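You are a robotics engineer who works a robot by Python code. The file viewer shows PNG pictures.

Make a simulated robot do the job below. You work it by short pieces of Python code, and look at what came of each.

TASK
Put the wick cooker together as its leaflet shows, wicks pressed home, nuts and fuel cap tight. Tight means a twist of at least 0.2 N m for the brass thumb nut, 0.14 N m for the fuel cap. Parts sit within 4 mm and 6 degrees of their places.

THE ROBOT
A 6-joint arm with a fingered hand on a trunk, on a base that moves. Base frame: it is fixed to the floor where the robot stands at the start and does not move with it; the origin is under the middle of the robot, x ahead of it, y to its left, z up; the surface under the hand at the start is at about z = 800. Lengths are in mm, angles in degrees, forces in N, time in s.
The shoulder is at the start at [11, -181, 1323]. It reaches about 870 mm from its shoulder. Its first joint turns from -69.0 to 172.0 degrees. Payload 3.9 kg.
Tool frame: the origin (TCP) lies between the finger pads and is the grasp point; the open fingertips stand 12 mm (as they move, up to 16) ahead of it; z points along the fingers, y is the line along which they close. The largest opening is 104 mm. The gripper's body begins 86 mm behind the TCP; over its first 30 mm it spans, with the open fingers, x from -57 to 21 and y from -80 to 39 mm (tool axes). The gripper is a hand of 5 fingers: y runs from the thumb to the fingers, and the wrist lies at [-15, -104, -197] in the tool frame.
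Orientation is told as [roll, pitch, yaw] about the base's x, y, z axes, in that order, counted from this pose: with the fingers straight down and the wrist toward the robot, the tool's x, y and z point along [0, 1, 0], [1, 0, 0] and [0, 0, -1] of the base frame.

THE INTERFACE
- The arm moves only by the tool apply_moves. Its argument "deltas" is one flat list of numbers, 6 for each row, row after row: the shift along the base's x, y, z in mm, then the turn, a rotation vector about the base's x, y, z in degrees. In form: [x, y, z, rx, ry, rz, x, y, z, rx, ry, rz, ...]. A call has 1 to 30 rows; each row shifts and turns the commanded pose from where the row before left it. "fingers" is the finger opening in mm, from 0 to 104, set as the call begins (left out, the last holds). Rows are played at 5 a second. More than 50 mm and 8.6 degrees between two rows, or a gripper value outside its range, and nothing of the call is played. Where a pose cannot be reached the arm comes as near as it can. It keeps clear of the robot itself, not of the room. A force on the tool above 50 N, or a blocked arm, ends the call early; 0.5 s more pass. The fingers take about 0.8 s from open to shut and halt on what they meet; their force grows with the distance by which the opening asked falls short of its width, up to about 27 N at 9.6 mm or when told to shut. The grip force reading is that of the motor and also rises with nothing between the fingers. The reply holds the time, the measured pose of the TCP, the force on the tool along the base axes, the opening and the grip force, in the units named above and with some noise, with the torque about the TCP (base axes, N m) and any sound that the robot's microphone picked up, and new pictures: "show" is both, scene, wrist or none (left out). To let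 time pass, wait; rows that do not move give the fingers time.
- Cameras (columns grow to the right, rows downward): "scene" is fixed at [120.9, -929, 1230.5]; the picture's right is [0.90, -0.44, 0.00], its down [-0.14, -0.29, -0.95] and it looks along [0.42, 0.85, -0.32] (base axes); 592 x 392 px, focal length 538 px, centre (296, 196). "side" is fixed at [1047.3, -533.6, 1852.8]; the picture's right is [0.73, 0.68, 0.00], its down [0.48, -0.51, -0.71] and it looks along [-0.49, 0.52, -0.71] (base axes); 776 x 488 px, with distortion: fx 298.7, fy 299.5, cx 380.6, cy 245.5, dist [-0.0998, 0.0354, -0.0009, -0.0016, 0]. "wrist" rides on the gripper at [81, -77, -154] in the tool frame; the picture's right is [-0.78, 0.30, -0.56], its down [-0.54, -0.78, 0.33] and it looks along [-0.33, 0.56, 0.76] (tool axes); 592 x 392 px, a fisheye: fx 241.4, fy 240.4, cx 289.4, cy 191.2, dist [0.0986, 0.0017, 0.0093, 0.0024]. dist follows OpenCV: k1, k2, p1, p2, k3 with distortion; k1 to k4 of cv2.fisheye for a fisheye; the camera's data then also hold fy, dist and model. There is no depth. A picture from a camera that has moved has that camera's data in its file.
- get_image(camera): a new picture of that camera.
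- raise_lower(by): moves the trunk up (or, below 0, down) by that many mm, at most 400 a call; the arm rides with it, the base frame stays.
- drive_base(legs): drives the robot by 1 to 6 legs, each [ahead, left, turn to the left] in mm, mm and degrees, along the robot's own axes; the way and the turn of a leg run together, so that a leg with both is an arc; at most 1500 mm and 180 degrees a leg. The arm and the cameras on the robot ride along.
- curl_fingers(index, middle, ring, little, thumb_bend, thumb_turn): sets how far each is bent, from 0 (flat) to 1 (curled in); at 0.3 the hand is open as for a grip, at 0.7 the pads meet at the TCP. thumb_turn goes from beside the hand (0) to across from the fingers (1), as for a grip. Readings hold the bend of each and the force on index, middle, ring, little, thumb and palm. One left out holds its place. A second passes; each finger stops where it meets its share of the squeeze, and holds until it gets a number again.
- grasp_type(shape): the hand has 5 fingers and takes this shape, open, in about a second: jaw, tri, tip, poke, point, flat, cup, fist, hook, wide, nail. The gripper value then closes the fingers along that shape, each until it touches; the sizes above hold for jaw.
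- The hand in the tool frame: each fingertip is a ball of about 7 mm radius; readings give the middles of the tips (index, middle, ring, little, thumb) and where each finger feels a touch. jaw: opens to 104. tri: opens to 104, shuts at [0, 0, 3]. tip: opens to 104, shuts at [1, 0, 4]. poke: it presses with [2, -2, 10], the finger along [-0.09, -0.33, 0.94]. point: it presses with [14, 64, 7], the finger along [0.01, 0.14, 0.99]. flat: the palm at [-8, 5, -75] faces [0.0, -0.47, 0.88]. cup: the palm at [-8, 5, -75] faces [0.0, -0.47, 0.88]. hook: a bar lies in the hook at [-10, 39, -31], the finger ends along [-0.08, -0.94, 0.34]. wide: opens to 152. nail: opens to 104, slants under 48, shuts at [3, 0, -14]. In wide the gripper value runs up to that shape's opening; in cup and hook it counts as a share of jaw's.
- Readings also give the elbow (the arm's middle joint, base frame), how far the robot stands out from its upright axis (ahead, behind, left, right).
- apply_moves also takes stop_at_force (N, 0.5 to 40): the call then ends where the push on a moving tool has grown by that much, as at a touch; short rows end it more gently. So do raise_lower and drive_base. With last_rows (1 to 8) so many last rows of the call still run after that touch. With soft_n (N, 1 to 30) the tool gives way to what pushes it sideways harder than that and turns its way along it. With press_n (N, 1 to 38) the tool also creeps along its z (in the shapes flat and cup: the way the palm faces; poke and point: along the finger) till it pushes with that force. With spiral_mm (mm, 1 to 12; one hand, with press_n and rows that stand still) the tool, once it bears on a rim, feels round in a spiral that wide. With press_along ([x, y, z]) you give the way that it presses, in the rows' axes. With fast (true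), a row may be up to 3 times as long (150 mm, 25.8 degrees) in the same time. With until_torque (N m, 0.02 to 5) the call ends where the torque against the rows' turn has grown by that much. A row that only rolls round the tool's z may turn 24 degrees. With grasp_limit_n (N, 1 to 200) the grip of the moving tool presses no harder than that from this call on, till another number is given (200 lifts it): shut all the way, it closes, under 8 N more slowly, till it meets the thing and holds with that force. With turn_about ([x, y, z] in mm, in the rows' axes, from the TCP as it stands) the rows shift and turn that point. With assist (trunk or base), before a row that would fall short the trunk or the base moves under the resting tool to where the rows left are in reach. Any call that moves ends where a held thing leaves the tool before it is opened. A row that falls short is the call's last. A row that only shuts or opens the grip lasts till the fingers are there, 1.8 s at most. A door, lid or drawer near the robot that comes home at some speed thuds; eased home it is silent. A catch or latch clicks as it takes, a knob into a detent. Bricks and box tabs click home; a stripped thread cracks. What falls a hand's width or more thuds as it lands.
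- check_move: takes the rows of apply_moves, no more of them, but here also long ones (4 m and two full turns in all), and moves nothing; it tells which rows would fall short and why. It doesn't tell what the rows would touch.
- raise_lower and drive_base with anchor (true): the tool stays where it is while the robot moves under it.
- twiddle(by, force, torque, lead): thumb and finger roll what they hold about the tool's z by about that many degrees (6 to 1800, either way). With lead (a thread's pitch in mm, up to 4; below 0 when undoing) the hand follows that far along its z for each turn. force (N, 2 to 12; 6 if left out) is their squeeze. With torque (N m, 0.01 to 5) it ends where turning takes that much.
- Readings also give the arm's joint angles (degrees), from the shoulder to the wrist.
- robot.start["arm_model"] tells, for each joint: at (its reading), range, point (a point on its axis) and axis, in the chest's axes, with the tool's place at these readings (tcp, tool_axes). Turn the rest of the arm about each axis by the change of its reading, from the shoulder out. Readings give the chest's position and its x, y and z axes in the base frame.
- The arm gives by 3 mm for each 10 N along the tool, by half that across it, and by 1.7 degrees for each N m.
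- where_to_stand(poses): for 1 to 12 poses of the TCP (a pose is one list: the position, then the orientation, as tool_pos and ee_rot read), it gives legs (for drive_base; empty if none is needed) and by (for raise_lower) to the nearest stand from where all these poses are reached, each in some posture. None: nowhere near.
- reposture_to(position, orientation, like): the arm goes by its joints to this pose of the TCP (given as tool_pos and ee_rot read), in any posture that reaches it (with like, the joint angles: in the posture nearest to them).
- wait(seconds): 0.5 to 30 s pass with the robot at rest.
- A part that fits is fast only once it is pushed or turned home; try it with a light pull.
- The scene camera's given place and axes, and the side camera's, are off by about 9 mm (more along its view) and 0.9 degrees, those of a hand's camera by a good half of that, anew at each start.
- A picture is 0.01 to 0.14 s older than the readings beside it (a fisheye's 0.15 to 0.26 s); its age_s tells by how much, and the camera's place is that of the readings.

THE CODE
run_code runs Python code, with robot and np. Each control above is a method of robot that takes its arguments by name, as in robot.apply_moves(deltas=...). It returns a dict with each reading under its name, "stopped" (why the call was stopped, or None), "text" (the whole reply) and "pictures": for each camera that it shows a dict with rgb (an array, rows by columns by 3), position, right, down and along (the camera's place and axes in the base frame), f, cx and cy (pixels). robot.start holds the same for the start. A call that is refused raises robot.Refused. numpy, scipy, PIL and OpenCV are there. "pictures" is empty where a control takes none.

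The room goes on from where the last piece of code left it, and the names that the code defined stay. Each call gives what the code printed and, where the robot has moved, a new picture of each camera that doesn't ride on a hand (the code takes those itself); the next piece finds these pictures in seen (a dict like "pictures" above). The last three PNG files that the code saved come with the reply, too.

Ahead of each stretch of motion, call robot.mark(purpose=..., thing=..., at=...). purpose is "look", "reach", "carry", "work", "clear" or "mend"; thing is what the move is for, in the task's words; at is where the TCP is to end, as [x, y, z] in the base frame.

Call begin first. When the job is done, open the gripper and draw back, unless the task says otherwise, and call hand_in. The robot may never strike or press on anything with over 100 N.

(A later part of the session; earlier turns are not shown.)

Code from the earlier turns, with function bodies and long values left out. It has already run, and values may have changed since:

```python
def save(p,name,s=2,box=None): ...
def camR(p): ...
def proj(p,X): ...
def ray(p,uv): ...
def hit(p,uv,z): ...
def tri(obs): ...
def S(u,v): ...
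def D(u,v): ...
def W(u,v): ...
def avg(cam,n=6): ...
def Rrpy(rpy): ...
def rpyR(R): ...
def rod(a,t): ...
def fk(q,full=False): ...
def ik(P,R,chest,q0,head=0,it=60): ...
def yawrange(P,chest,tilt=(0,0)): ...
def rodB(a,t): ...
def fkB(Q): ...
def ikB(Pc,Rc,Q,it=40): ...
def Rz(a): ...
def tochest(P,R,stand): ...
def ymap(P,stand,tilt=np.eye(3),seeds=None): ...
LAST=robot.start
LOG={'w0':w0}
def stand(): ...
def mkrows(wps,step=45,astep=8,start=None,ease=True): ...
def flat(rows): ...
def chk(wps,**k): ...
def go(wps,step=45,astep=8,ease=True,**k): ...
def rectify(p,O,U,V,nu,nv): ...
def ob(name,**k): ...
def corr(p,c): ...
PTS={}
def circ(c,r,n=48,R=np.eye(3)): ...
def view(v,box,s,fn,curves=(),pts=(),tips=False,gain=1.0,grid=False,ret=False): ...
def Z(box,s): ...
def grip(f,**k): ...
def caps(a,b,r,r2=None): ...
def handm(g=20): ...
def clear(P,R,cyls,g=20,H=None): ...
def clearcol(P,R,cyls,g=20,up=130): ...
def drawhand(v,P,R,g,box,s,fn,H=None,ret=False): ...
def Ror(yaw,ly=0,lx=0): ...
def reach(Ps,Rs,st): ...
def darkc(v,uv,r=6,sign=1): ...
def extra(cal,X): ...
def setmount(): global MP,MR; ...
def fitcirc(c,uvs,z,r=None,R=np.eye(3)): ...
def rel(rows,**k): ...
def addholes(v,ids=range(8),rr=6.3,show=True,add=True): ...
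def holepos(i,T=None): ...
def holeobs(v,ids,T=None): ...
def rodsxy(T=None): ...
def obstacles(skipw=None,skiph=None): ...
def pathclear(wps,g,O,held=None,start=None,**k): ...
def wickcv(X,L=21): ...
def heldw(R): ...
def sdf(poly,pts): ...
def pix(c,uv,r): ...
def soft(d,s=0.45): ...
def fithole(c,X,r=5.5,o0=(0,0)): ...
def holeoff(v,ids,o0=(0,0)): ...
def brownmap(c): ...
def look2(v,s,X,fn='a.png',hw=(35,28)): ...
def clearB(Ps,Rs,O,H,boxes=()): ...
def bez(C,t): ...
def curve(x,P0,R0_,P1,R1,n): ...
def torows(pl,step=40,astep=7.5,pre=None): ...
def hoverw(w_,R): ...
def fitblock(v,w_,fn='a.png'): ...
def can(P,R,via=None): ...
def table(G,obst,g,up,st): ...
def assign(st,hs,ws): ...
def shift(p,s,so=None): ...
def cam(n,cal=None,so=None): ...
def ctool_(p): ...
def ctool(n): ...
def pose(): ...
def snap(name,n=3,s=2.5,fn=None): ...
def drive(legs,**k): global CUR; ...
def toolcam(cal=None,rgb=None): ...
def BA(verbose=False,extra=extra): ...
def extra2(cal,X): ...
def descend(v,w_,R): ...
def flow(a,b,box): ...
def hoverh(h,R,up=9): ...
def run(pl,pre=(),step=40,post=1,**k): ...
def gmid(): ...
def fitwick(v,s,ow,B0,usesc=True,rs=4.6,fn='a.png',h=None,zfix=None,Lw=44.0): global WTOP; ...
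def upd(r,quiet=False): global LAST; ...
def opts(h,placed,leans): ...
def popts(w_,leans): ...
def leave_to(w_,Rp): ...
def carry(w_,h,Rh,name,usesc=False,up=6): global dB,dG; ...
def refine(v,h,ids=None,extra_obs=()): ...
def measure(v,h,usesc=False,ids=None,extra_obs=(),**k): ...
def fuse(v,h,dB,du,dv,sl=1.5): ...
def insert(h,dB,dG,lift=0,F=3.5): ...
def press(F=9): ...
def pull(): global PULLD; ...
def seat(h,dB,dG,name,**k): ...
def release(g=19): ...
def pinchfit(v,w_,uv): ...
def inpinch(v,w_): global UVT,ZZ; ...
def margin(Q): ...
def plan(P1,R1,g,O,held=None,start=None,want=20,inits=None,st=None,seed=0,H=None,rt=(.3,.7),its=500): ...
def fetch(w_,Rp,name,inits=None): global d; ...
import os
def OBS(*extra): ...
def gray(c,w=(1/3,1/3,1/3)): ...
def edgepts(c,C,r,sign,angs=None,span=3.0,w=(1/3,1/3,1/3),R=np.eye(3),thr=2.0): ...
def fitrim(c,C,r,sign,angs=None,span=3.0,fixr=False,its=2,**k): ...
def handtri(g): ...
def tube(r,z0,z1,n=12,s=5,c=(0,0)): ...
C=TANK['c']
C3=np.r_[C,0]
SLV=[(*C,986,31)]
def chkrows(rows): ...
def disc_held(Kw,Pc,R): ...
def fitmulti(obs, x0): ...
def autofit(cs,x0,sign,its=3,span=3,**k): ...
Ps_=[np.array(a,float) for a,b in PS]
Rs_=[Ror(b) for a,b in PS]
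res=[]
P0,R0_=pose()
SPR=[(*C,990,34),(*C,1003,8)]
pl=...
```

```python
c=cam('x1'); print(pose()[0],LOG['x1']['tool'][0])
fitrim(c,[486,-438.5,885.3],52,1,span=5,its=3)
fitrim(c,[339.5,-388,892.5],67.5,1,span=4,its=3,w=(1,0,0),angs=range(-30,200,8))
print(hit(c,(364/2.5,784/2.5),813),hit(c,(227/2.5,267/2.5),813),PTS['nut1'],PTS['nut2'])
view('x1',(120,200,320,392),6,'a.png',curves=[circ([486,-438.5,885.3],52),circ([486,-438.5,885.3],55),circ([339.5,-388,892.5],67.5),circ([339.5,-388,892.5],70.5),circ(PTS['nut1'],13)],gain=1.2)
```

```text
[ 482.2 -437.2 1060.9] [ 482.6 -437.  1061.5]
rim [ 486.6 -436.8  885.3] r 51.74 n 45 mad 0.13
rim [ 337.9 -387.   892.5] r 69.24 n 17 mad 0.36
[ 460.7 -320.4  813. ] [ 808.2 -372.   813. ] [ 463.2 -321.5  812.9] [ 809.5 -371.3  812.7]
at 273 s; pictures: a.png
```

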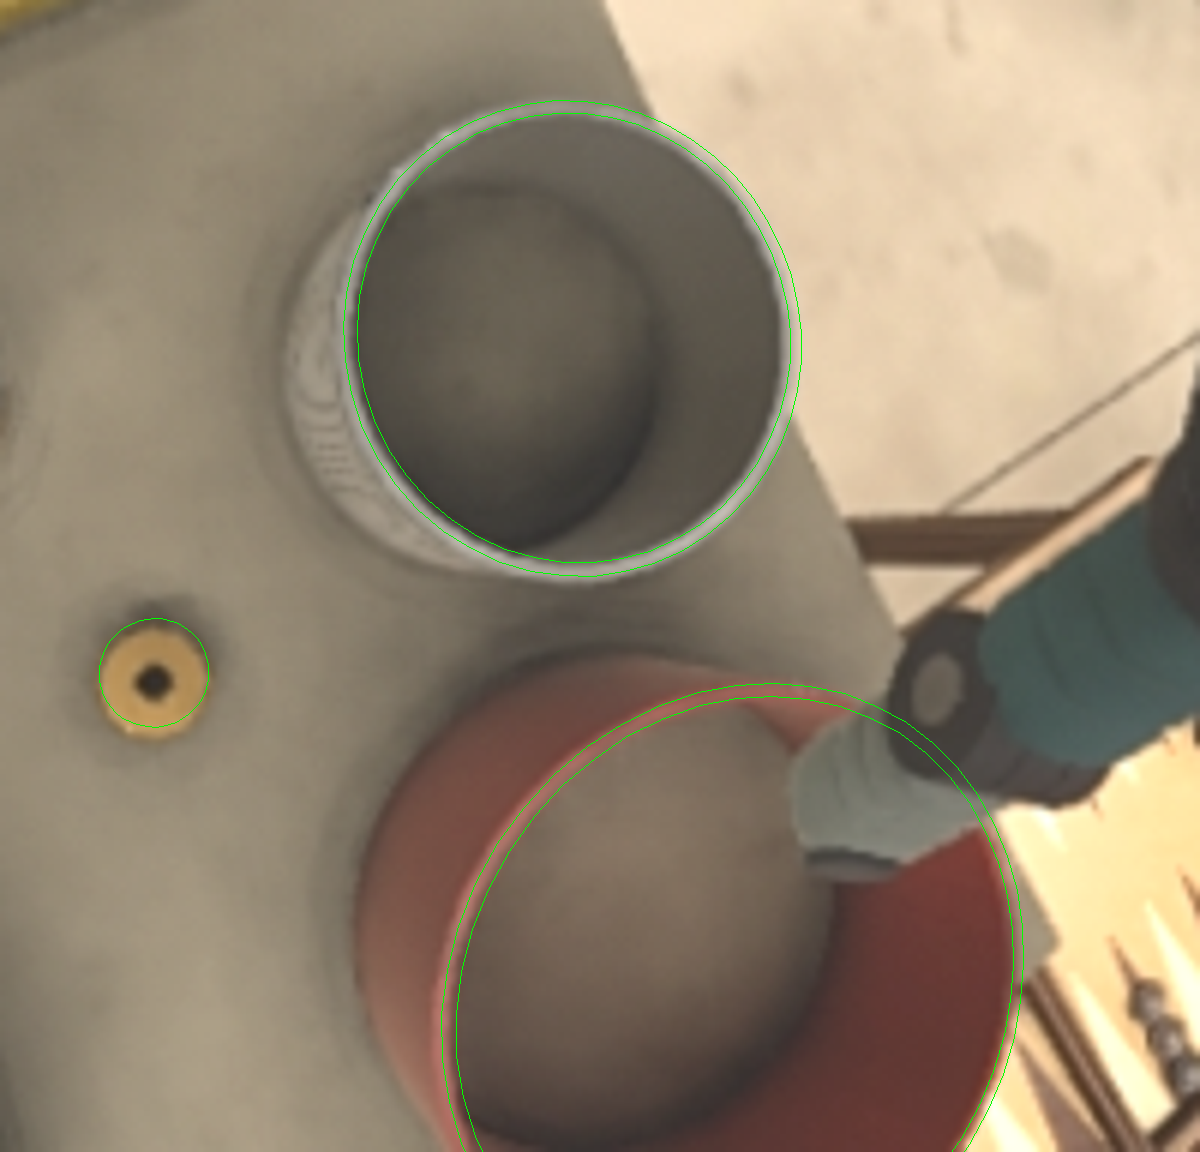

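```python
P0,R0_=pose(); Pm=0.5*(P0+LOG['x1']['tool'][0]); T=np.array([486.3,-437.3,853])-R0_@[-7,-0.5,0]; d=T-Pm; print(T,d)
zs=[-25,-42,-42,-38,-28,-20]; zs=zs+[d[2]-sum(zs)+4,-4]
rows=[[d[0]*f,d[1]*f,z,0,0,0] for f,z in zip([.25,.4,.25,.1,0,0,0,0],zs)]; print(chkrows(rows))
r=rel(rows,fingers=134); print(r['fingertips'],r['finger forces'])
if not r['stopped']:
    r=grip(0,grasp_limit_n=14); print(r['fingertips'],r['finger forces'],r['touch'])
p=snap('x2',fn='a.png')
```

```text
[ 492.5 -434.   853. ] [  10.1    3.1 -208.2]
every row is in reach
t 275.0 P [492.4, -434.9, 855.0] rpy [-0.1, 0.0, -57.6] F [-1.2, 0.5, 2.6] M [0.08, 0.08, 0.02] gap 136.3 gf 0.0 heard None stop 
[[6.7, 74.1, -5.5], [-11.5, 74.1, -5.2], [-27.3, 73.7, -10.0], [-43.7, 70.1, -29.1], [0.3, -78.0, -10.1]] [0.0, 0.0, 0.0, 0.0, 2.8, 0.0]
t 275.9 P [494.1, -434.4, 855.4] rpy [-0.1, -0.1, -57.6] F [-1.7, -0.5, 2.3] M [-0.02, -0.02, 0.03] gap 131.1 gf 7.9 heard None stop 
[[5.7, 71.5, -4.6], [-11.4, 62.4, 1.7], [-27.0, 64.5, -2.0], [-43.1, 56.2, -18.9], [-0.2, -80.3, -10.9]] [0.1, 1.4, 0.1, 0.7, 2.5, 0.0] [None, [-12.6, 57.0, 2.0], None, [-39.7, 45.2, -30.5], [-1.8, -52.3, -30.8]]
at 276 s; pictures: scene, side, a.png
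```

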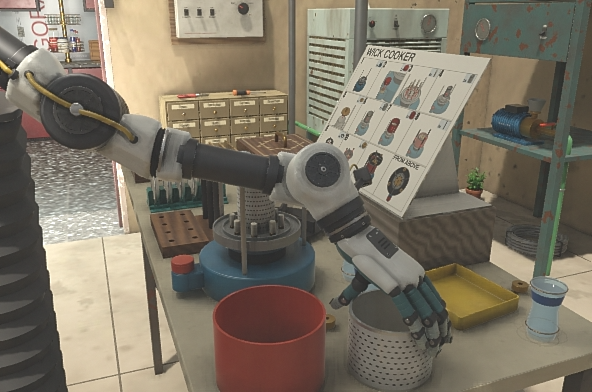

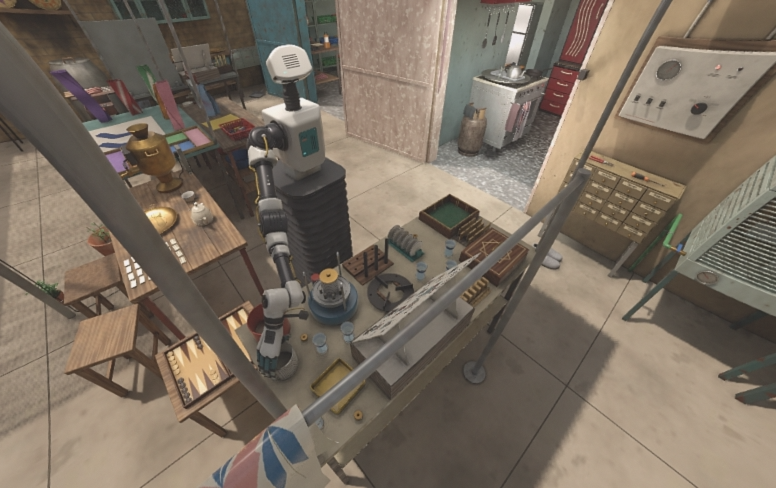

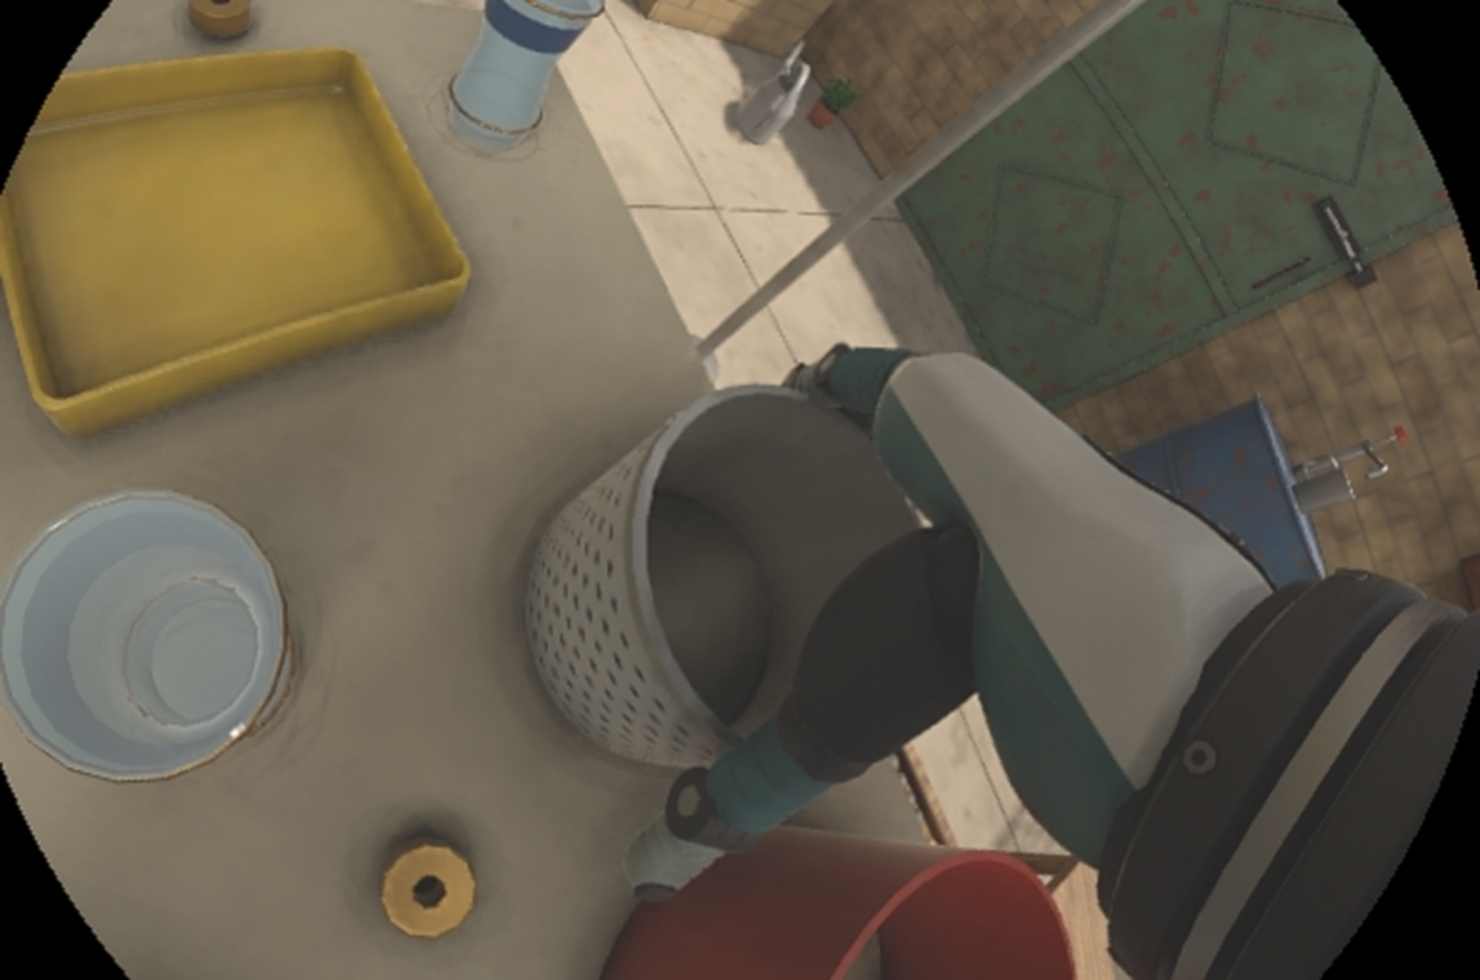

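```python
print(LAST['text'])
print(sorted(os.listdir('pics'))[-12:],len(os.listdir('pics')))
s_x2=avg('scene',6); P,R=pose()
view(s_x2,(310,230,470,392),7,'a.png',pts=[P+R@np.array(t) for t in LAST['fingertips']],gain=1.4)
view('x2',(230,120,400,380),4.5,'b.png',gain=1.6,tips=True)
```

```text
clock: 275.9
tool_pos: [494.1, -434.4, 855.4]
ee_rot: [-0.1, -0.1, -57.6]
wrist_force: [-1.7, -0.5, 2.3]
mean force: [-0.3, -0.37, 2.28]
moment: [-0.02, -0.02, 0.03]
finger_gap: 131.1
gripper_force: 7.9
shape: wide
bend: [0.23, 0.28, 0.27, 0.32, 0.0, 1.0]
finger forces: [0.1, 1.4, 0.1, 0.7, 2.5, 0.0]
fingertips: [[5.7, 71.5, -4.6], [-11.4, 62.4, 1.7], [-27.0, 64.5, -2.0], [-43.1, 56.2, -18.9], [-0.2, -80.3, -10.9]]
touch: [-, [-12.6, 57.0, 2.0], -, [-39.7, 45.2, -30.5], [-1.8, -52.3, -30.8]]
joint angles: [42.8, 24.0, 0.0, 31.4, -9.7, -48.7, 47.9]
elbow: [175.0, -177.8, 1121.3]
joints allow a turn about the tool's z of: [10.0, -40.0]
trunk travel left (down, up): [-425.0, 32.0]
robot x, y, heading: [-49.4, 145.1, -2.1]
stands out: [620.0, 313.0, 284.0, 644.0]
chest position: [-79.1, 141.5, 1321.8]
chest axes: [[0.9995, -0.0328, -0.0045], [0.0328, 0.9995, 0.0032], [0.0044, -0.0033, 1.0]]
['932_wrist.json', '932_wrist.png', '933_wrist.json', '933_wrist.png', '934_wrist.json', '934_wrist.png', '935_wrist.json', '935_wrist.png', '936_scene.json', '936_scene.png', '936_side.json', '936_side.png'] 1668
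at 276 s; pictures: a.png, b.png
```

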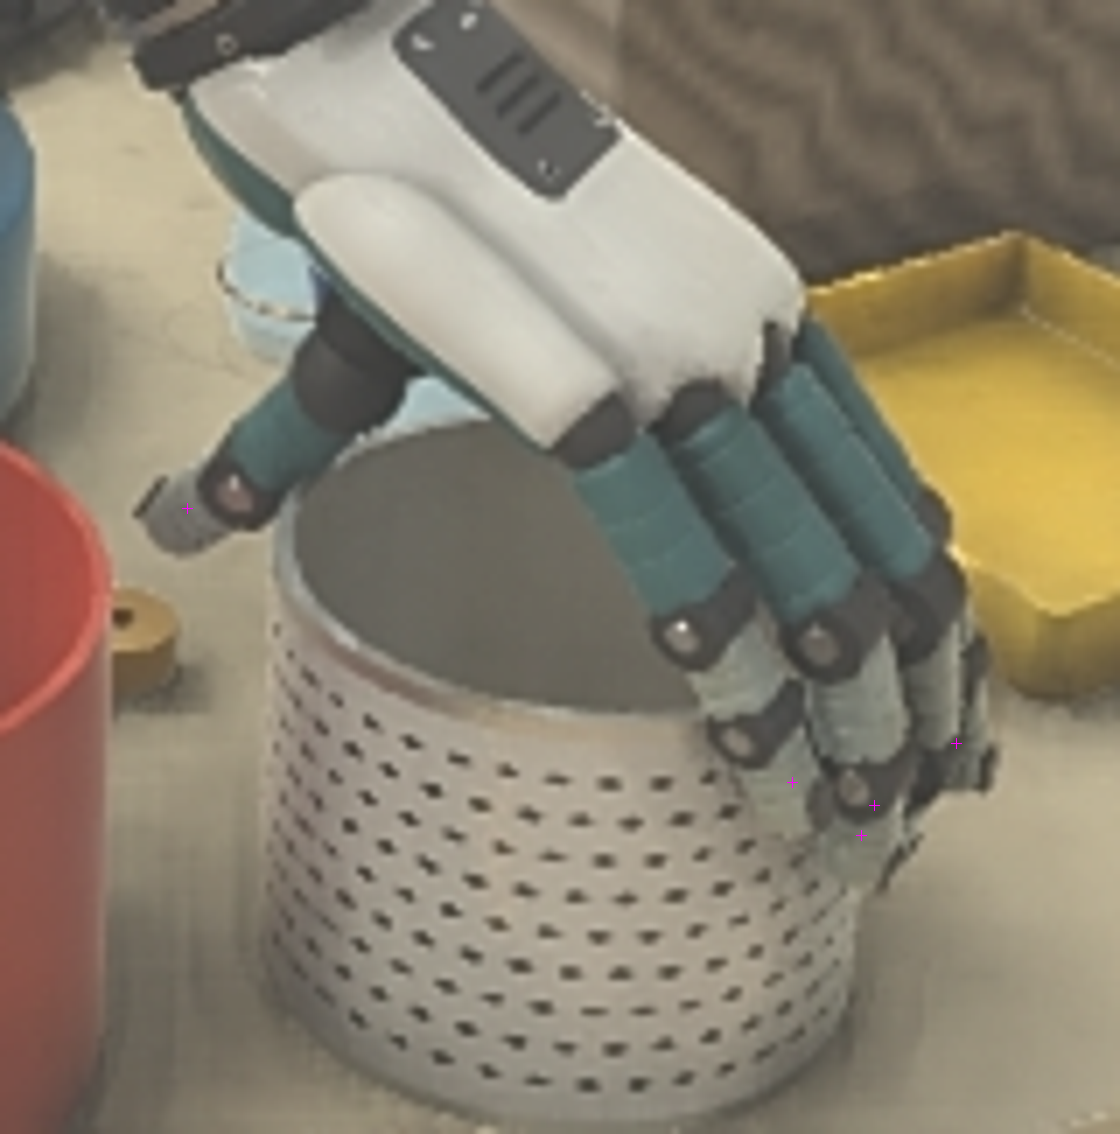

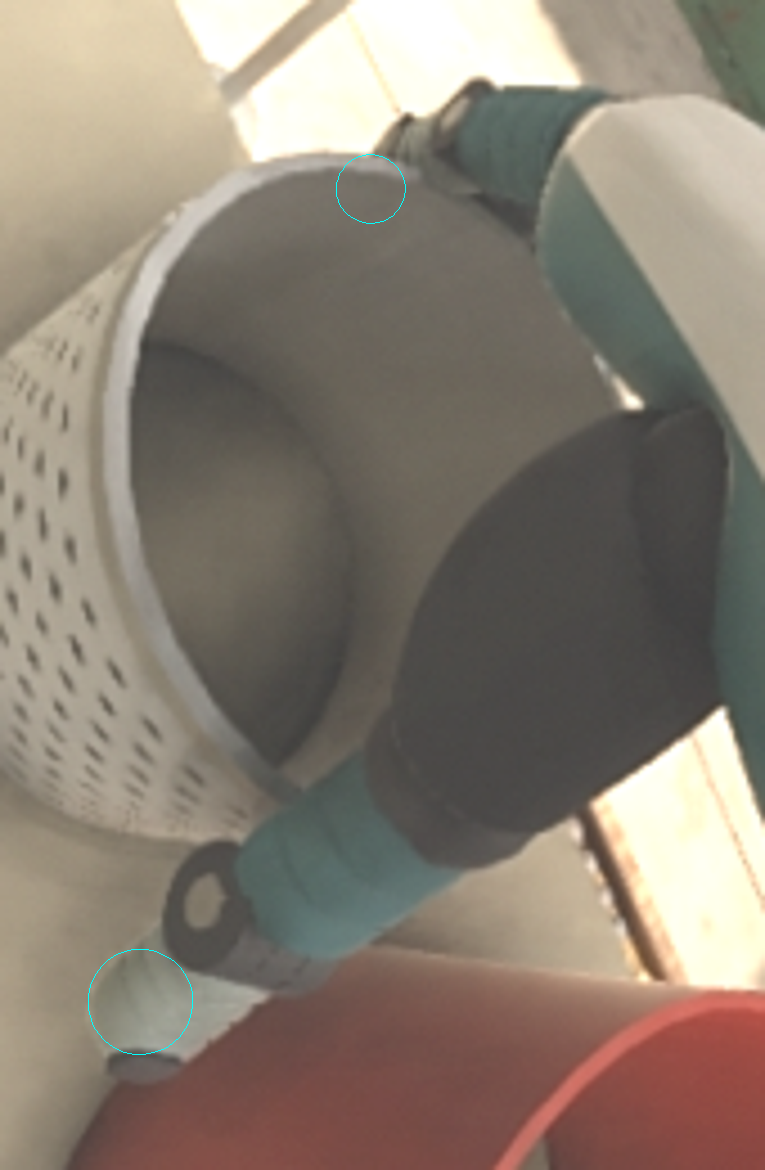

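```python
tc=toolcam()
def onx(uv,x):
    d=ray(tc,uv); o=np.array(tc['position']); return (o+d*(x-o[0])/d[0]).round(1)
for nm,pin,mcp in [('u2',(688,712),(790,715)),('u1',(677,742),(783,700)),('x2',(690,795),(822,738)),('x1',(692,790),(822,725)),('v1',(700,668),(800,700))]:
    print(nm,'tip',LOG[nm]['tips'][4],'IP',onx(np.array(pin)/2.5-.3,9),'MCP',onx(np.array(mcp)/2.5-.3,2))
import glob,json
fs=sorted(glob.glob('pics/*_scene.png'),key=lambda s:int(s.split('/')[1].split('_')[0])); print(fs[-16:])
```

```text
u2 tip [-0.4, -35.7, 3.7] IP [  9.  -45.9 -20. ] MCP [  2.  -44.6 -49.7]
u1 tip [0.7, -59.1, 1.7] IP [  9.  -53.7 -19.9] MCP [  2. -41. -46.]
x2 tip [-0.2, -80.3, -10.9] IP [  9.  -65.5 -33.2] MCP [  2.  -49.8 -61.3]
x1 tip [-0.7, -82.2, -14.9] IP [  9.  -64.4 -33.4] MCP [  2.  -47.1 -60.4]
v1 tip [0.1, -23.5, 2.9] IP [  9.  -33.9 -18.3] MCP [  2.  -41.3 -51.7]
['pics/912_scene.png', 'pics/913_scene.png', 'pics/914_scene.png', 'pics/915_scene.png', 'pics/916_scene.png', 'pics/917_scene.png', 'pics/919_scene.png', 'pics/922_scene.png', 'pics/928_scene.png', 'pics/936_scene.png', 'pics/937_scene.png', 'pics/938_scene.png', 'pics/939_scene.png', 'pics/940_scene.png', 'pics/941_scene.png', 'pics/942_scene.png']
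at 276 s; pictures: none, as the robot has not moved
```

```python
P0,R0_=pose(); s=R0_@[-1.5,-8,0]
robot.mark(purpose='mend',thing='outer sleeve',at=[float(v) for v in P0+s+[0,0,16]])
r=rel([[0,0,8],[s[0]*.6,s[1]*.6,7],[s[0]*.4,s[1]*.4,3]],fingers=152,grasp_limit_n=14); print(r['fingertips'],r['finger forces'],r['bend'])
r=upd(robot.curl_fingers(index=0.7,middle=0.7,ring=0.7,thumb_bend=0.7)); print(r['fingertips'],r['finger forces'],r['touch'],r['bend'])
p=snap('x3',fn='a.png')
```

```text
t 277.0 P [487.6, -428.2, 871.3] rpy [-0.1, -0.1, -57.6] F [-0.2, 0.5, 0.2] M [0.03, 0.02, -0.01] gap 151.8 gf 0.0 heard None stop 
[[5.9, 82.8, -15.0], [-10.9, 82.4, -13.4], [-27.6, 83.5, -16.8], [-46.3, 76.6, -36.3], [0.2, -84.0, -16.1]] [0.0, 0.0, 0.0, 0.1, 0.0, 0.0] [0.14, 0.16, 0.13, 0.0, 0.0, 1.0]
t 278.3 P [487.4, -428.4, 872.9] rpy [-0.1, -0.3, -57.7] F [-0.1, 1.7, 1.9] M [-0.15, -0.04, 0.01] gap 105.4 gf 11.7 heard None stop 
[[13.8, 74.4, -6.3], [-14.3, 76.4, -2.3], [-34.7, 68.3, -6.8], [-46.7, 77.6, -37.2], [-16.5, -42.4, 3.2]] [3.0, 2.4, 5.4, 0.0, 13.4, 0.0] [[11.6, 68.3, -12.0], [-13.0, 71.5, -4.8], [-33.1, 63.6, -7.9], None, [-14.3, -36.5, -8.8]] [0.2, 0.2, 0.24, 0.0, 0.09, 1.0]
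at 278 s; pictures: scene, side, a.png
```

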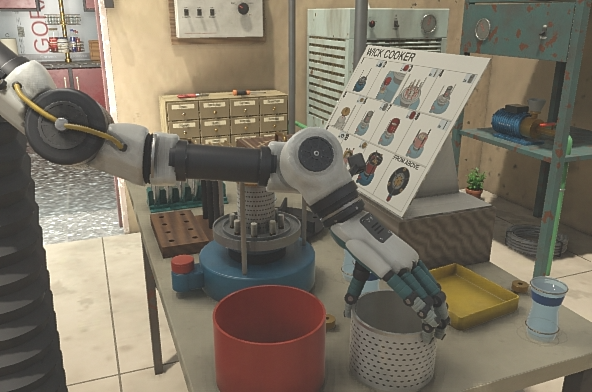

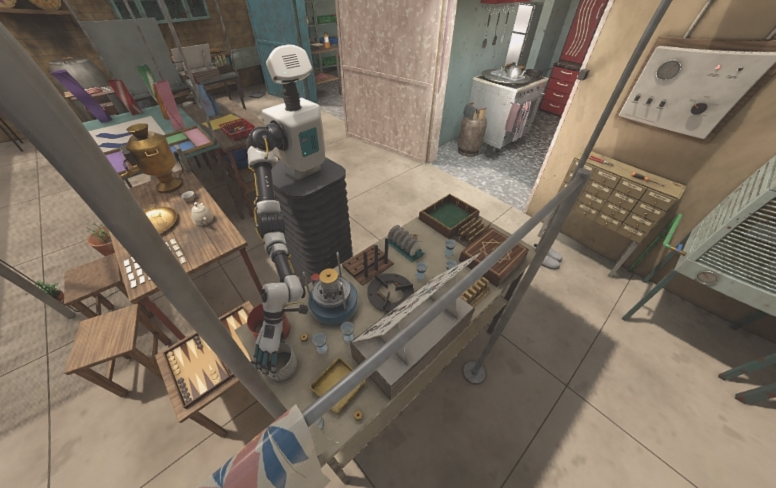

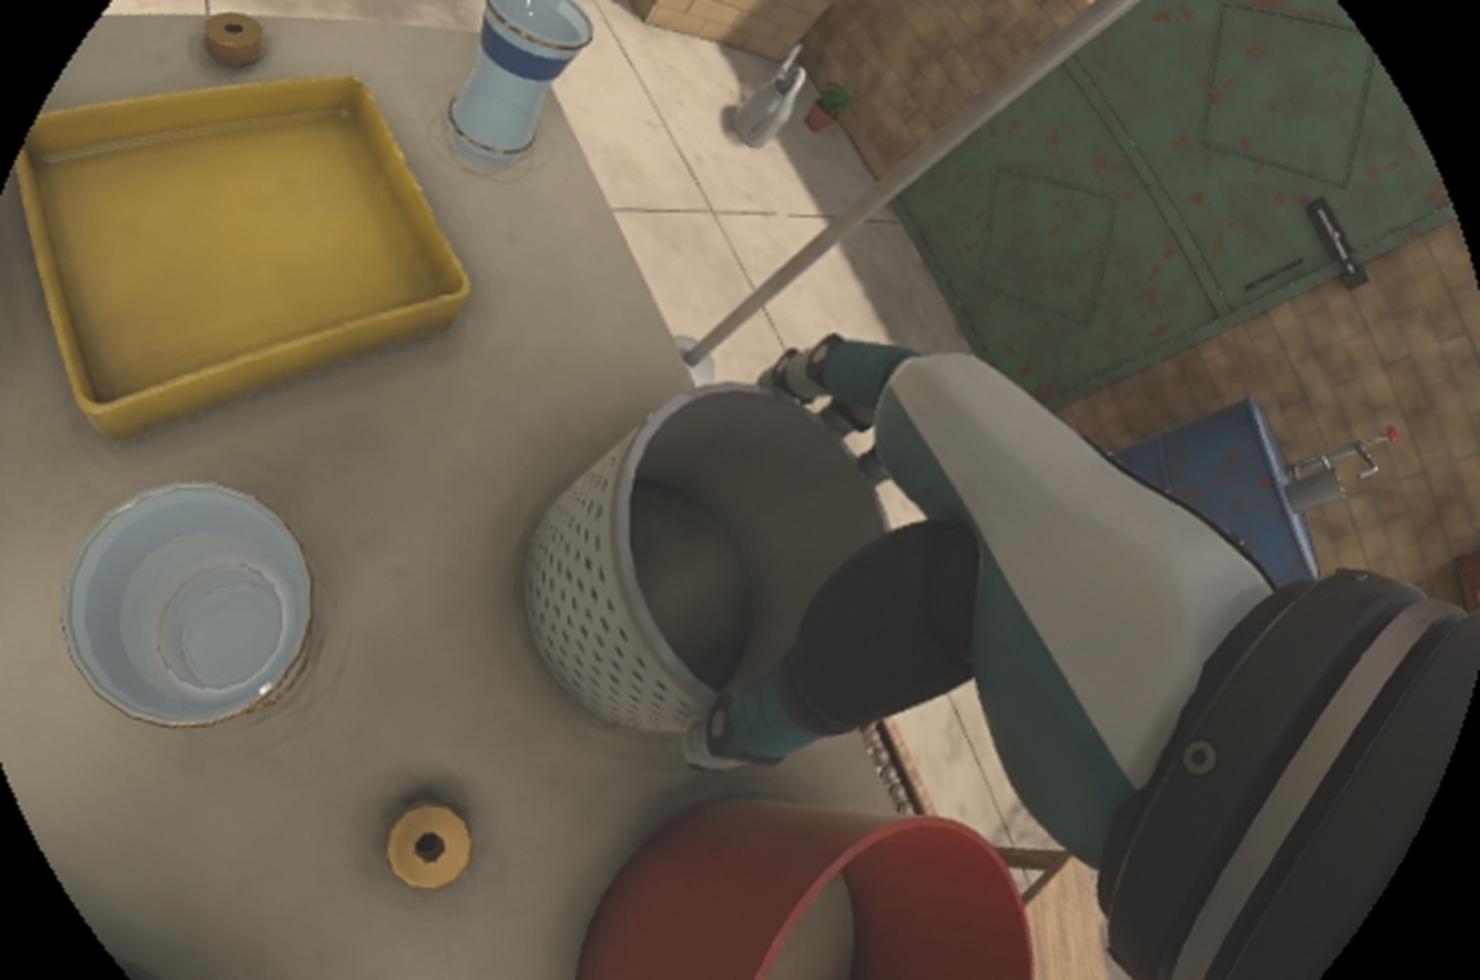

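```python
print(LAST.get('mean force'))
def handcurl(tips):
    t=[np.array(a,float) for a in tips]; L=[]
    for tip,base in zip(t[:4],([9,28,-90],[-10,29,-90],[-28,29,-90],[-44,25,-95])):
        base=np.array(base,float); mid=0.55*tip+0.45*base+[0,12,-4]
        L+=[caps(tip,tip+[0,3,-20],8,10),caps(tip+[0,3,-20],mid,10,11),caps(mid,base,11,13)]
    th=t[4]; ip=np.array([th[0]*.8,-51+(th[1]+51)*0.42,th[2]-21]); mcp=np.array([th[0]*.4,-45,-54])
    L+=[caps(th,ip,8,11),caps(ip,mcp,11,13),caps(mcp,[7,-42,-100],14,17)]
    for x in(-43,-18,7):
        L+=[caps([x,25,-92],[x,-40,-112],14),caps([x,-40,-112],[x,-68,-122],14),caps([x,20,-100],[x,-50,-150],14)]
    L+=[caps([-15,-72,-155],[-15,-104,-197],44),caps([40,-80,-165],[81,-77,-160],20)]
    return np.concatenate(L)
HC=handcurl(LAST['fingertips']); SC_=np.array([-6,17,0.])
HO=handcurl([[6,83,-15],[-11,83,-13],[-28,83,-17],[-46,77,-36],[0,-70,-5]])
for y in (-30,-36,-42,-48,-54):
    R=Ror(y); P=np.r_[C,973]-R@SC_
    print(y,clearB(P[None],R[None],rodsxy(),HC).round(),clearB(P[None],R[None],rodsxy(),HO).round(),reach([P,P+[0,0,115]],[R,R],stand())[0],can(P,R,via=[([486,-437,980],Ror(-57)),([455,-280,1085],Ror(y)),(P+[0,0,115],R)]))
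Pt,Rt=LOG['x3']['tool']; c=cam('x3')
Cc,rr=fitrim(c,np.r_[(Pt+Rt@SC_)[:2],885.3],52,1,span=5,its=3,angs=range(-60,130,6)); print(Rt.T@(Cc-Pt))
view('x3',(195,130,375,310),6,'a.png',curves=[circ(Cc,52),circ(Cc,55),circ([*Cc[:2],801],55)],gain=1.3)
```

```text
[-0.12, 0.08, 0.35]
-30 [10.] [11.] [2.8 5.8] every row is in reach
-36 [13.] [17.] [1.  4.7] every row is in reach
-42 [18.] [14.] [-0.4  3. ] every row is in reach
-48 [15.] [7.] [-1.4  1.9] would fall short: row 4 (row 4: the arm would meet the robot's body; short by 45.0 mm and 0.0 degrees; the last pose is in reach with the trunk moved by -50.0 mm; with assist the robot looks for a place from which the rows are in reach)
-54 [11.] [-1.] [-2.   1.1] would fall short: row 4 (row 4: the arm would meet the robot's body; short by 68.0 mm and 0.0 degrees; another posture of the arm reaches the last pose; with assist the robot looks for a place from which the rows are in reach)
rim [ 489.2 -446.7  885.3] r 54.37 n 23 mad 0.31
[ -8.3  17.5 -12.8]
at 278 s; pictures: scene, side, a.png
```

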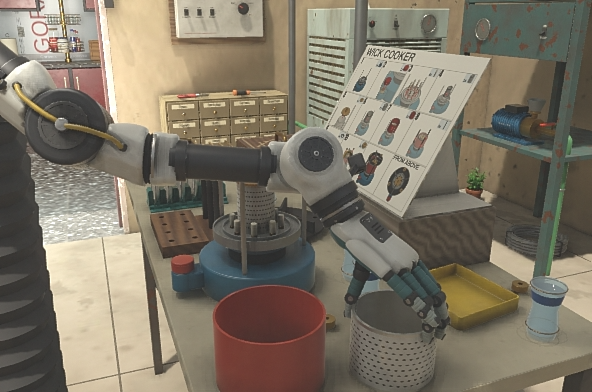

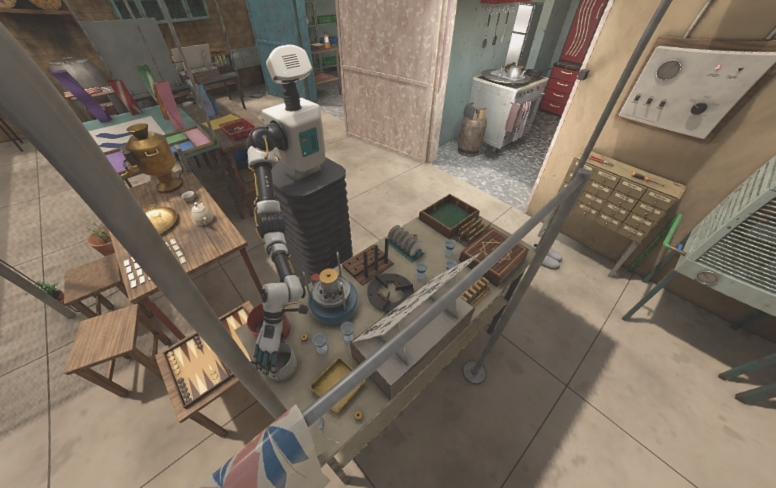

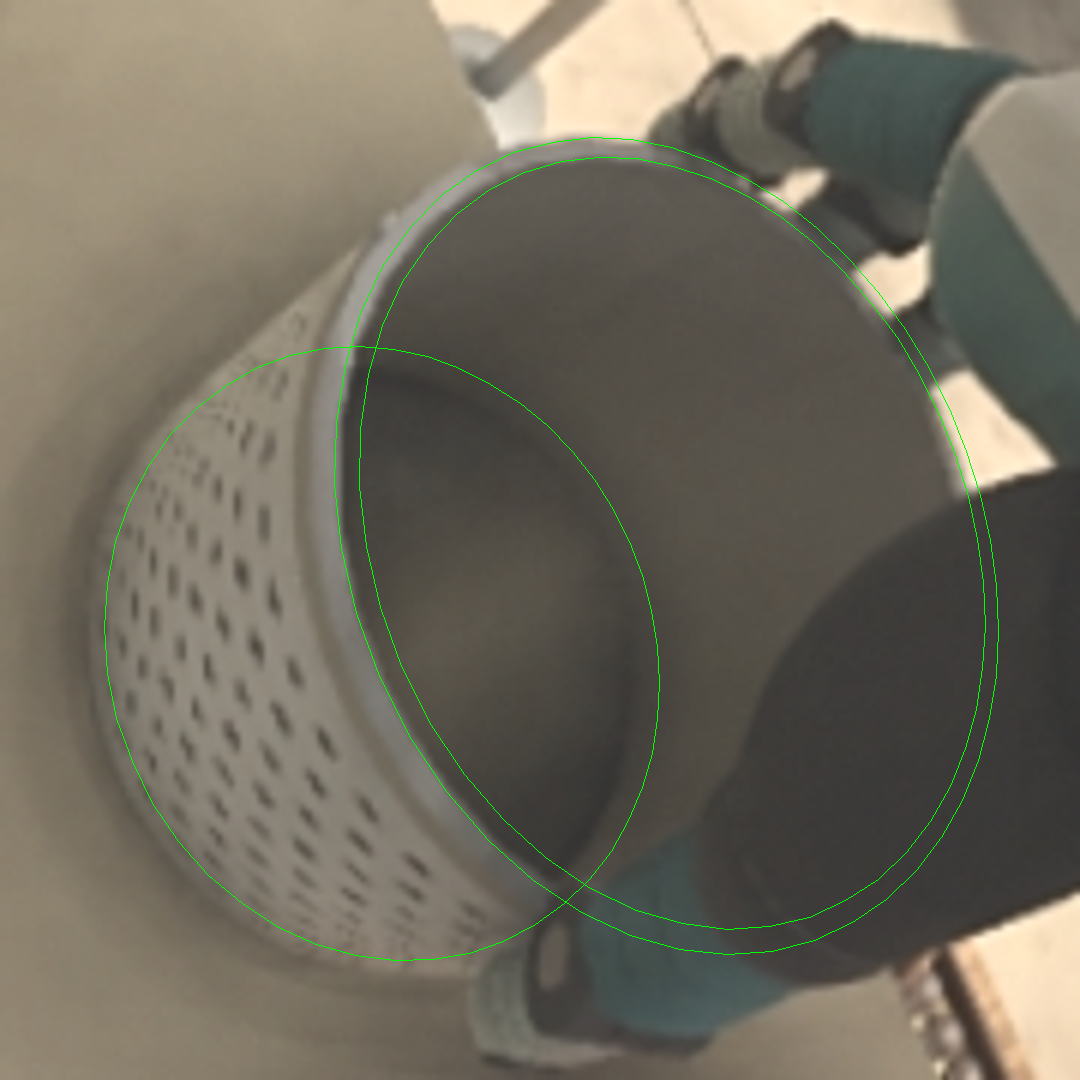

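```python
SC_=np.array([-6,16.5,0.]); R1=Ror(-37); T=np.r_[C,1040]-R1@SC_
P0,R0_=pose(); CAS=[(339.4,-388,893,71)]
held=tube(55,-13,72,n=20,c=SC_[:2])
pl=plan(T+[0,0,42],R1,0,OBS(*SLV,*SPR,*CAS),held=held,H=HC[::4],start=(P0+[0,0,26],R0_),want=14,inits=[([485,-400,1060],[450,-240,1110])],its=700,rt=(.1,.8))
print(pl['Ps'][::20].round().tolist())
robot.mark(purpose='carry',thing='outer sleeve',at=[float(T[0]),float(T[1]),973])
rows=[[0,0,8,0,0,0],[0,0,18,0,0,0]]+list(torows(pl,38))+[[0,0,-16,0,0,0],[0,0,-18,0,0,0],[0,0,-8,0,0,0],[0]*6,[0]*6]
t=chkrows(rows); print(t,len(rows))
if t.startswith('every'):
    r=rel(rows); print(r['fingertips'],r['finger forces'],r['touch'],r.get('mean force'))
    p=snap('x4',fn='a.png'); s_x4=avg('scene',6)
```

```text
plan: length 389 shortfall 0.0 reach margin 4 zmax 1096 [33 30 24 14 30 58 48 21 14 15 18 23]
[[487.0, -428.0, 899.0], [483.0, -420.0, 919.0], [480.0, -400.0, 945.0], [476.0, -367.0, 976.0], [470.0, -324.0, 1009.0], [462.0, -275.0, 1041.0], [452.0, -226.0, 1068.0], [442.0, -184.0, 1087.0], [431.0, -151.0, 1096.0], [423.0, -132.0, 1093.0]]
every row is in reach 19
t 282.3 P [417.2, -125.8, 1036.7] rpy [-0.1, 0.2, -37.2] F [0.4, 0.3, -1.6] M [0.03, 0.04, 0.01] gap 105.4 gf 12.3 heard None stop 
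[[13.8, 74.4, -6.3], [-13.6, 75.1, -3.2], [-35.3, 66.8, -5.8], [-46.7, 77.6, -37.2], [-13.1, -41.9, 3.0]] [3.9, 3.1, 5.0, 0.0, 12.7, 0.0] [[12.2, 68.2, -9.7], [-11.9, 71.3, -3.6], [-32.9, 62.9, -8.5], None, [-10.3, -36.3, -11.4]] [0.34, 0.24, -1.24]
at 282 s; pictures: scene, side, a.png
```

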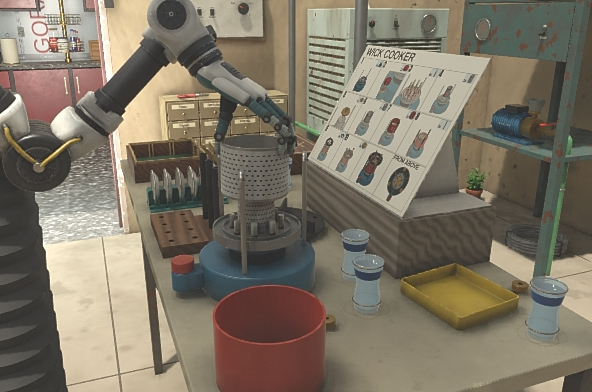

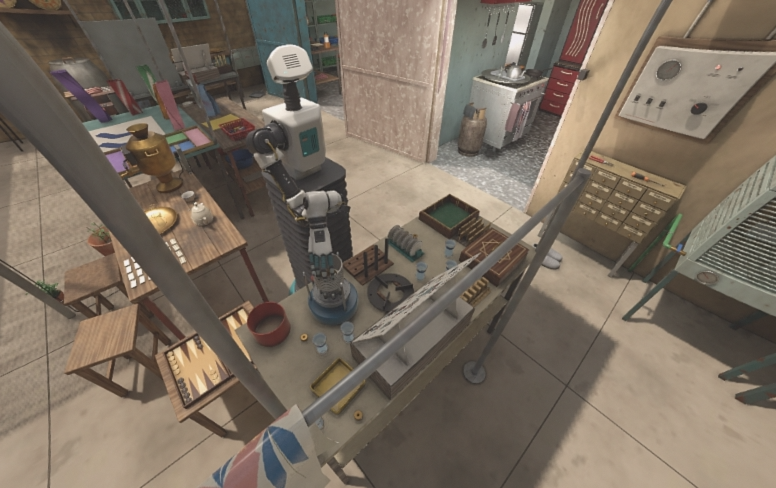

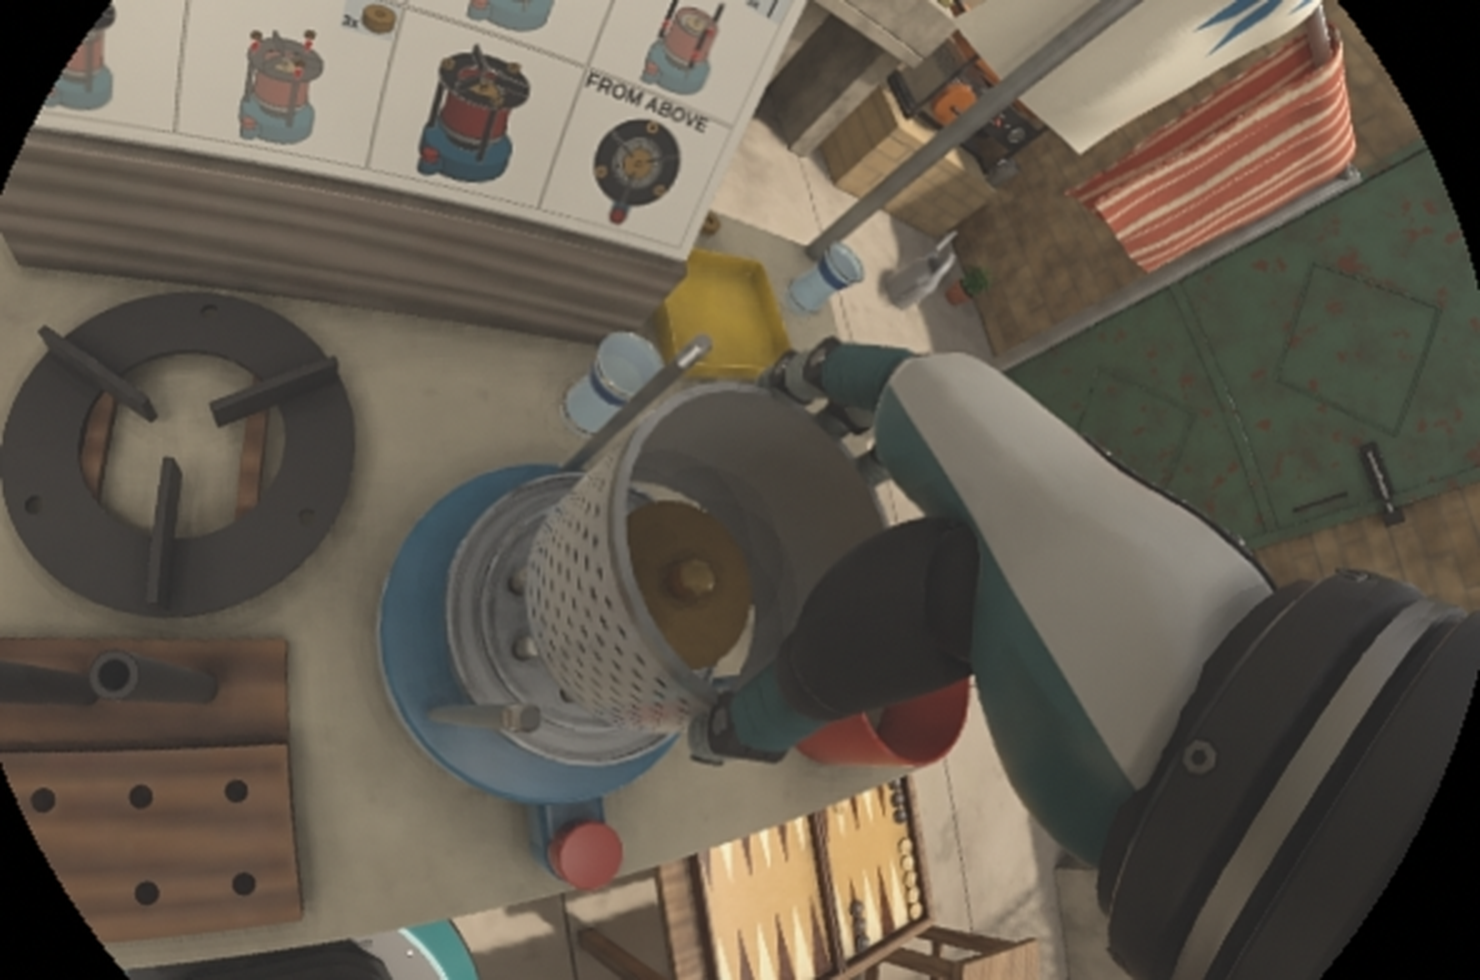

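```python
Pt,Rt=LOG['x4']['tool']; print(Pt, Pt+Rt@(SC_+[0,0,72]))
cur=[circ(Pt+Rt@(SC_+[0,0,72]),55),circ(Pt+Rt@(SC_+[0,0,-12.5]),55),circ(C3+[0,0,905],75),circ(C3+[0,0,989],34)]
view('x4',(165,140,365,320),6,'a.png',curves=cur,gain=1.3)
view(s_x4,(200,120,320,260),8,'b.png',curves=cur,gain=1.3)
```

```text
[ 417.4 -125.6 1037.3] [ 426.8 -140.1  965.3]
at 282 s; pictures: a.png, b.png
```

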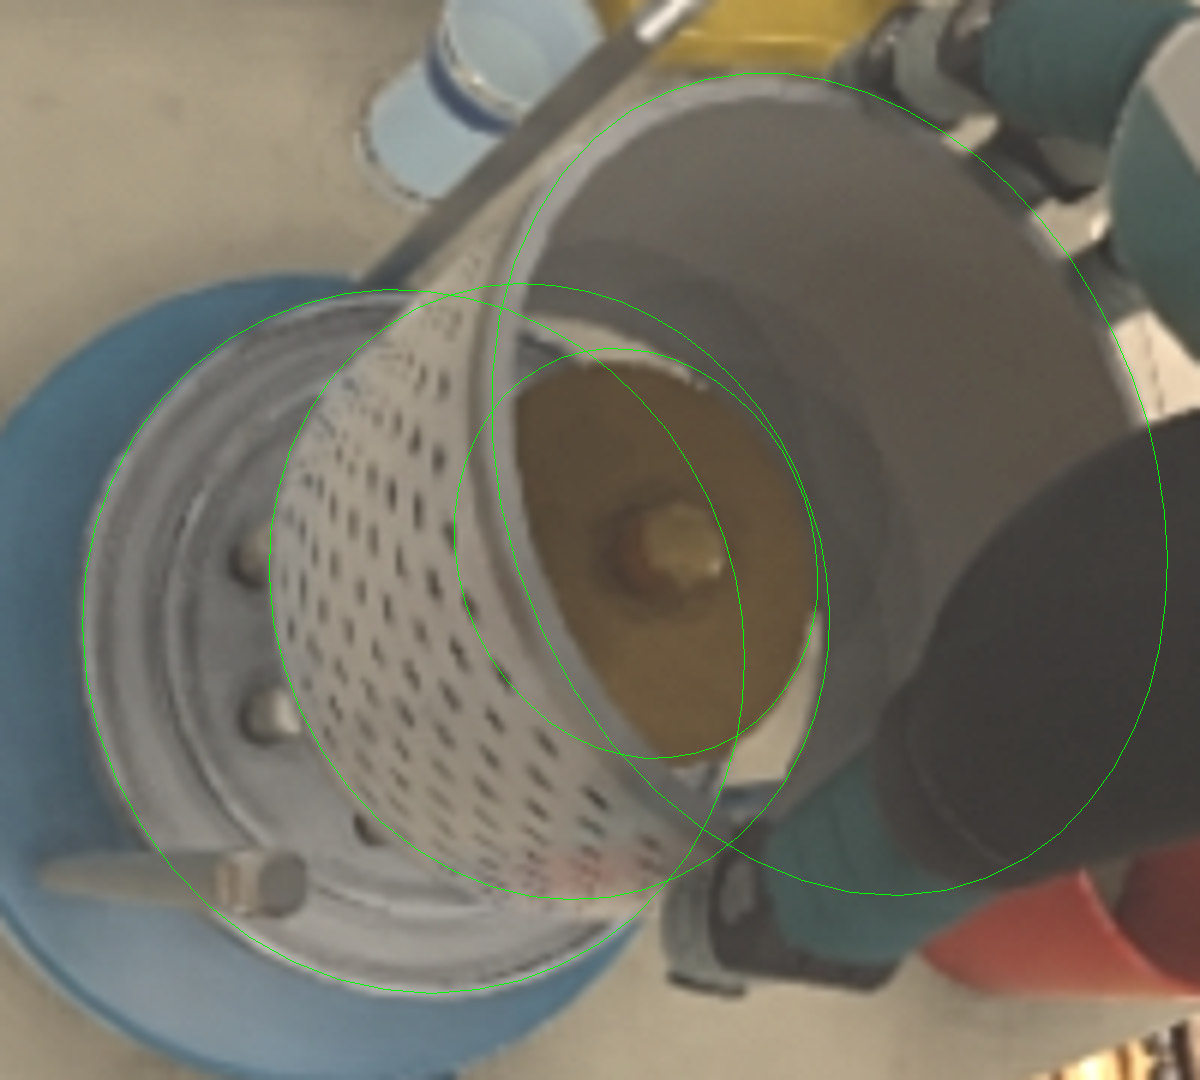

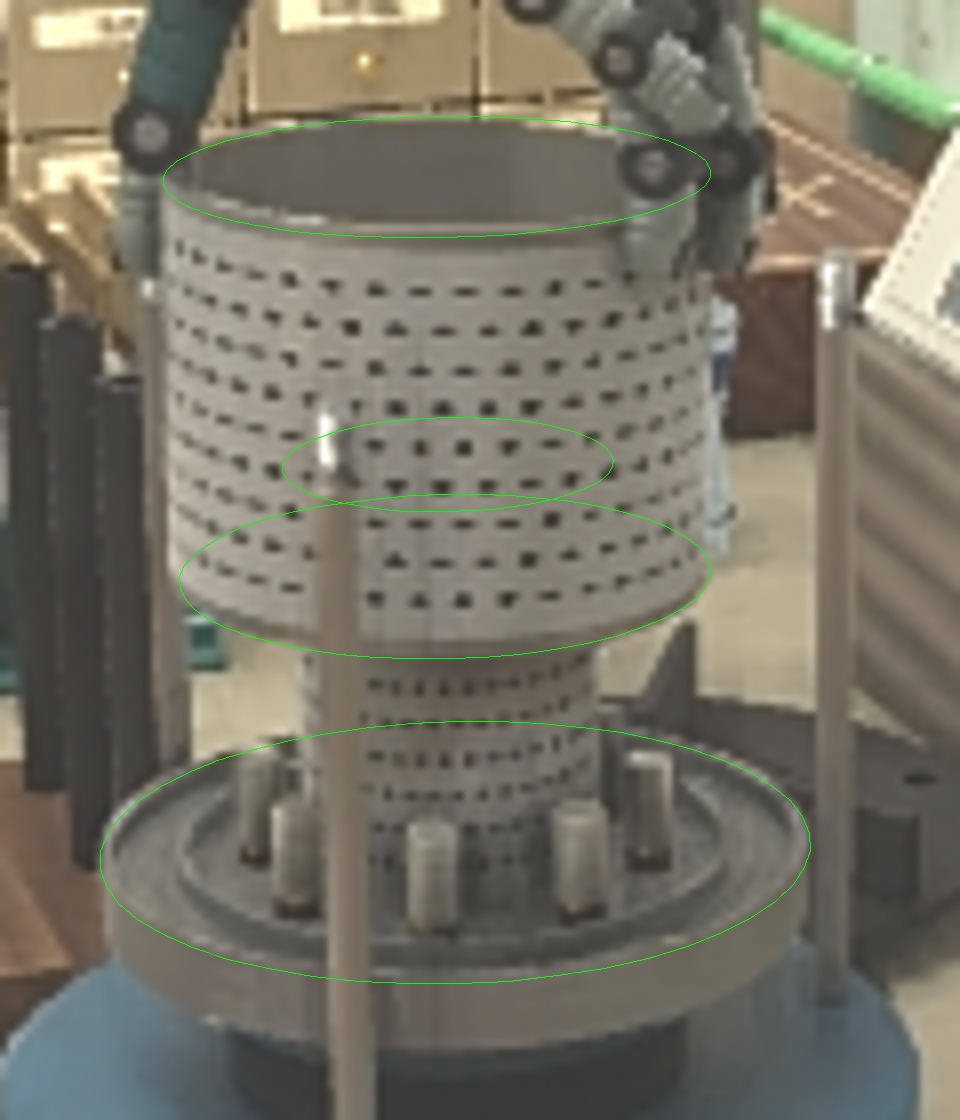

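```python
rows=[[1.3,-0.7,-10],[0.8,-0.5,-14],[0,0,-14],[0,0,-10],[0,0,-6]]
rows2=[[0,0,-4],[0,0,-3],[0,0,-2],[0,0,-2],[0,0,-1.5],[0,0,-1.5]]
print(chkrows([r_+[0,0,0] for r_ in rows+rows2]))
r=rel(rows+rows2,stop_at_force=2.5); print(r['fingertips'],r['finger forces'],r['touch'])
p=snap('x5'); s_x5=avg('scene',6); Pt,Rt=LOG['x5']['tool']; print(Pt)
cur=[circ(C3+[0,0,900.7],55),circ(C3+[0,0,985.5],55),circ(C3+[0,0,905],75)]
view('x5',(165,120,365,320),5.5,'a.png',curves=cur,gain=1.3)
view(s_x5,(200,140,320,260),9,'b.png',curves=cur,gain=1.3)
```

```text
every row is in reach
t 286.3 P [419.2, -126.7, 974.7] rpy [0.1, 0.0, -37.1] F [0.7, 0.4, -0.2] M [-0.03, -0.05, -0.03] gap 105.4 gf 12.7 heard None stop stopped in row 11: the force on the tool changed by as much as was ask
[[13.8, 74.4, -6.3], [-13.6, 75.1, -3.2], [-35.3, 66.8, -5.8], [-46.7, 77.6, -37.2], [-13.1, -41.9, 3.0]] [4.2, 3.1, 5.1, 0.0, 12.8, 0.1] [[12.2, 68.1, -10.6], [-12.2, 70.9, -3.6], [-33.3, 63.2, -7.7], None, [-10.3, -35.6, -12.4]]
[ 418.9 -126.5  974.5]
at 286 s; pictures: scene, side, a.png, b.png
```

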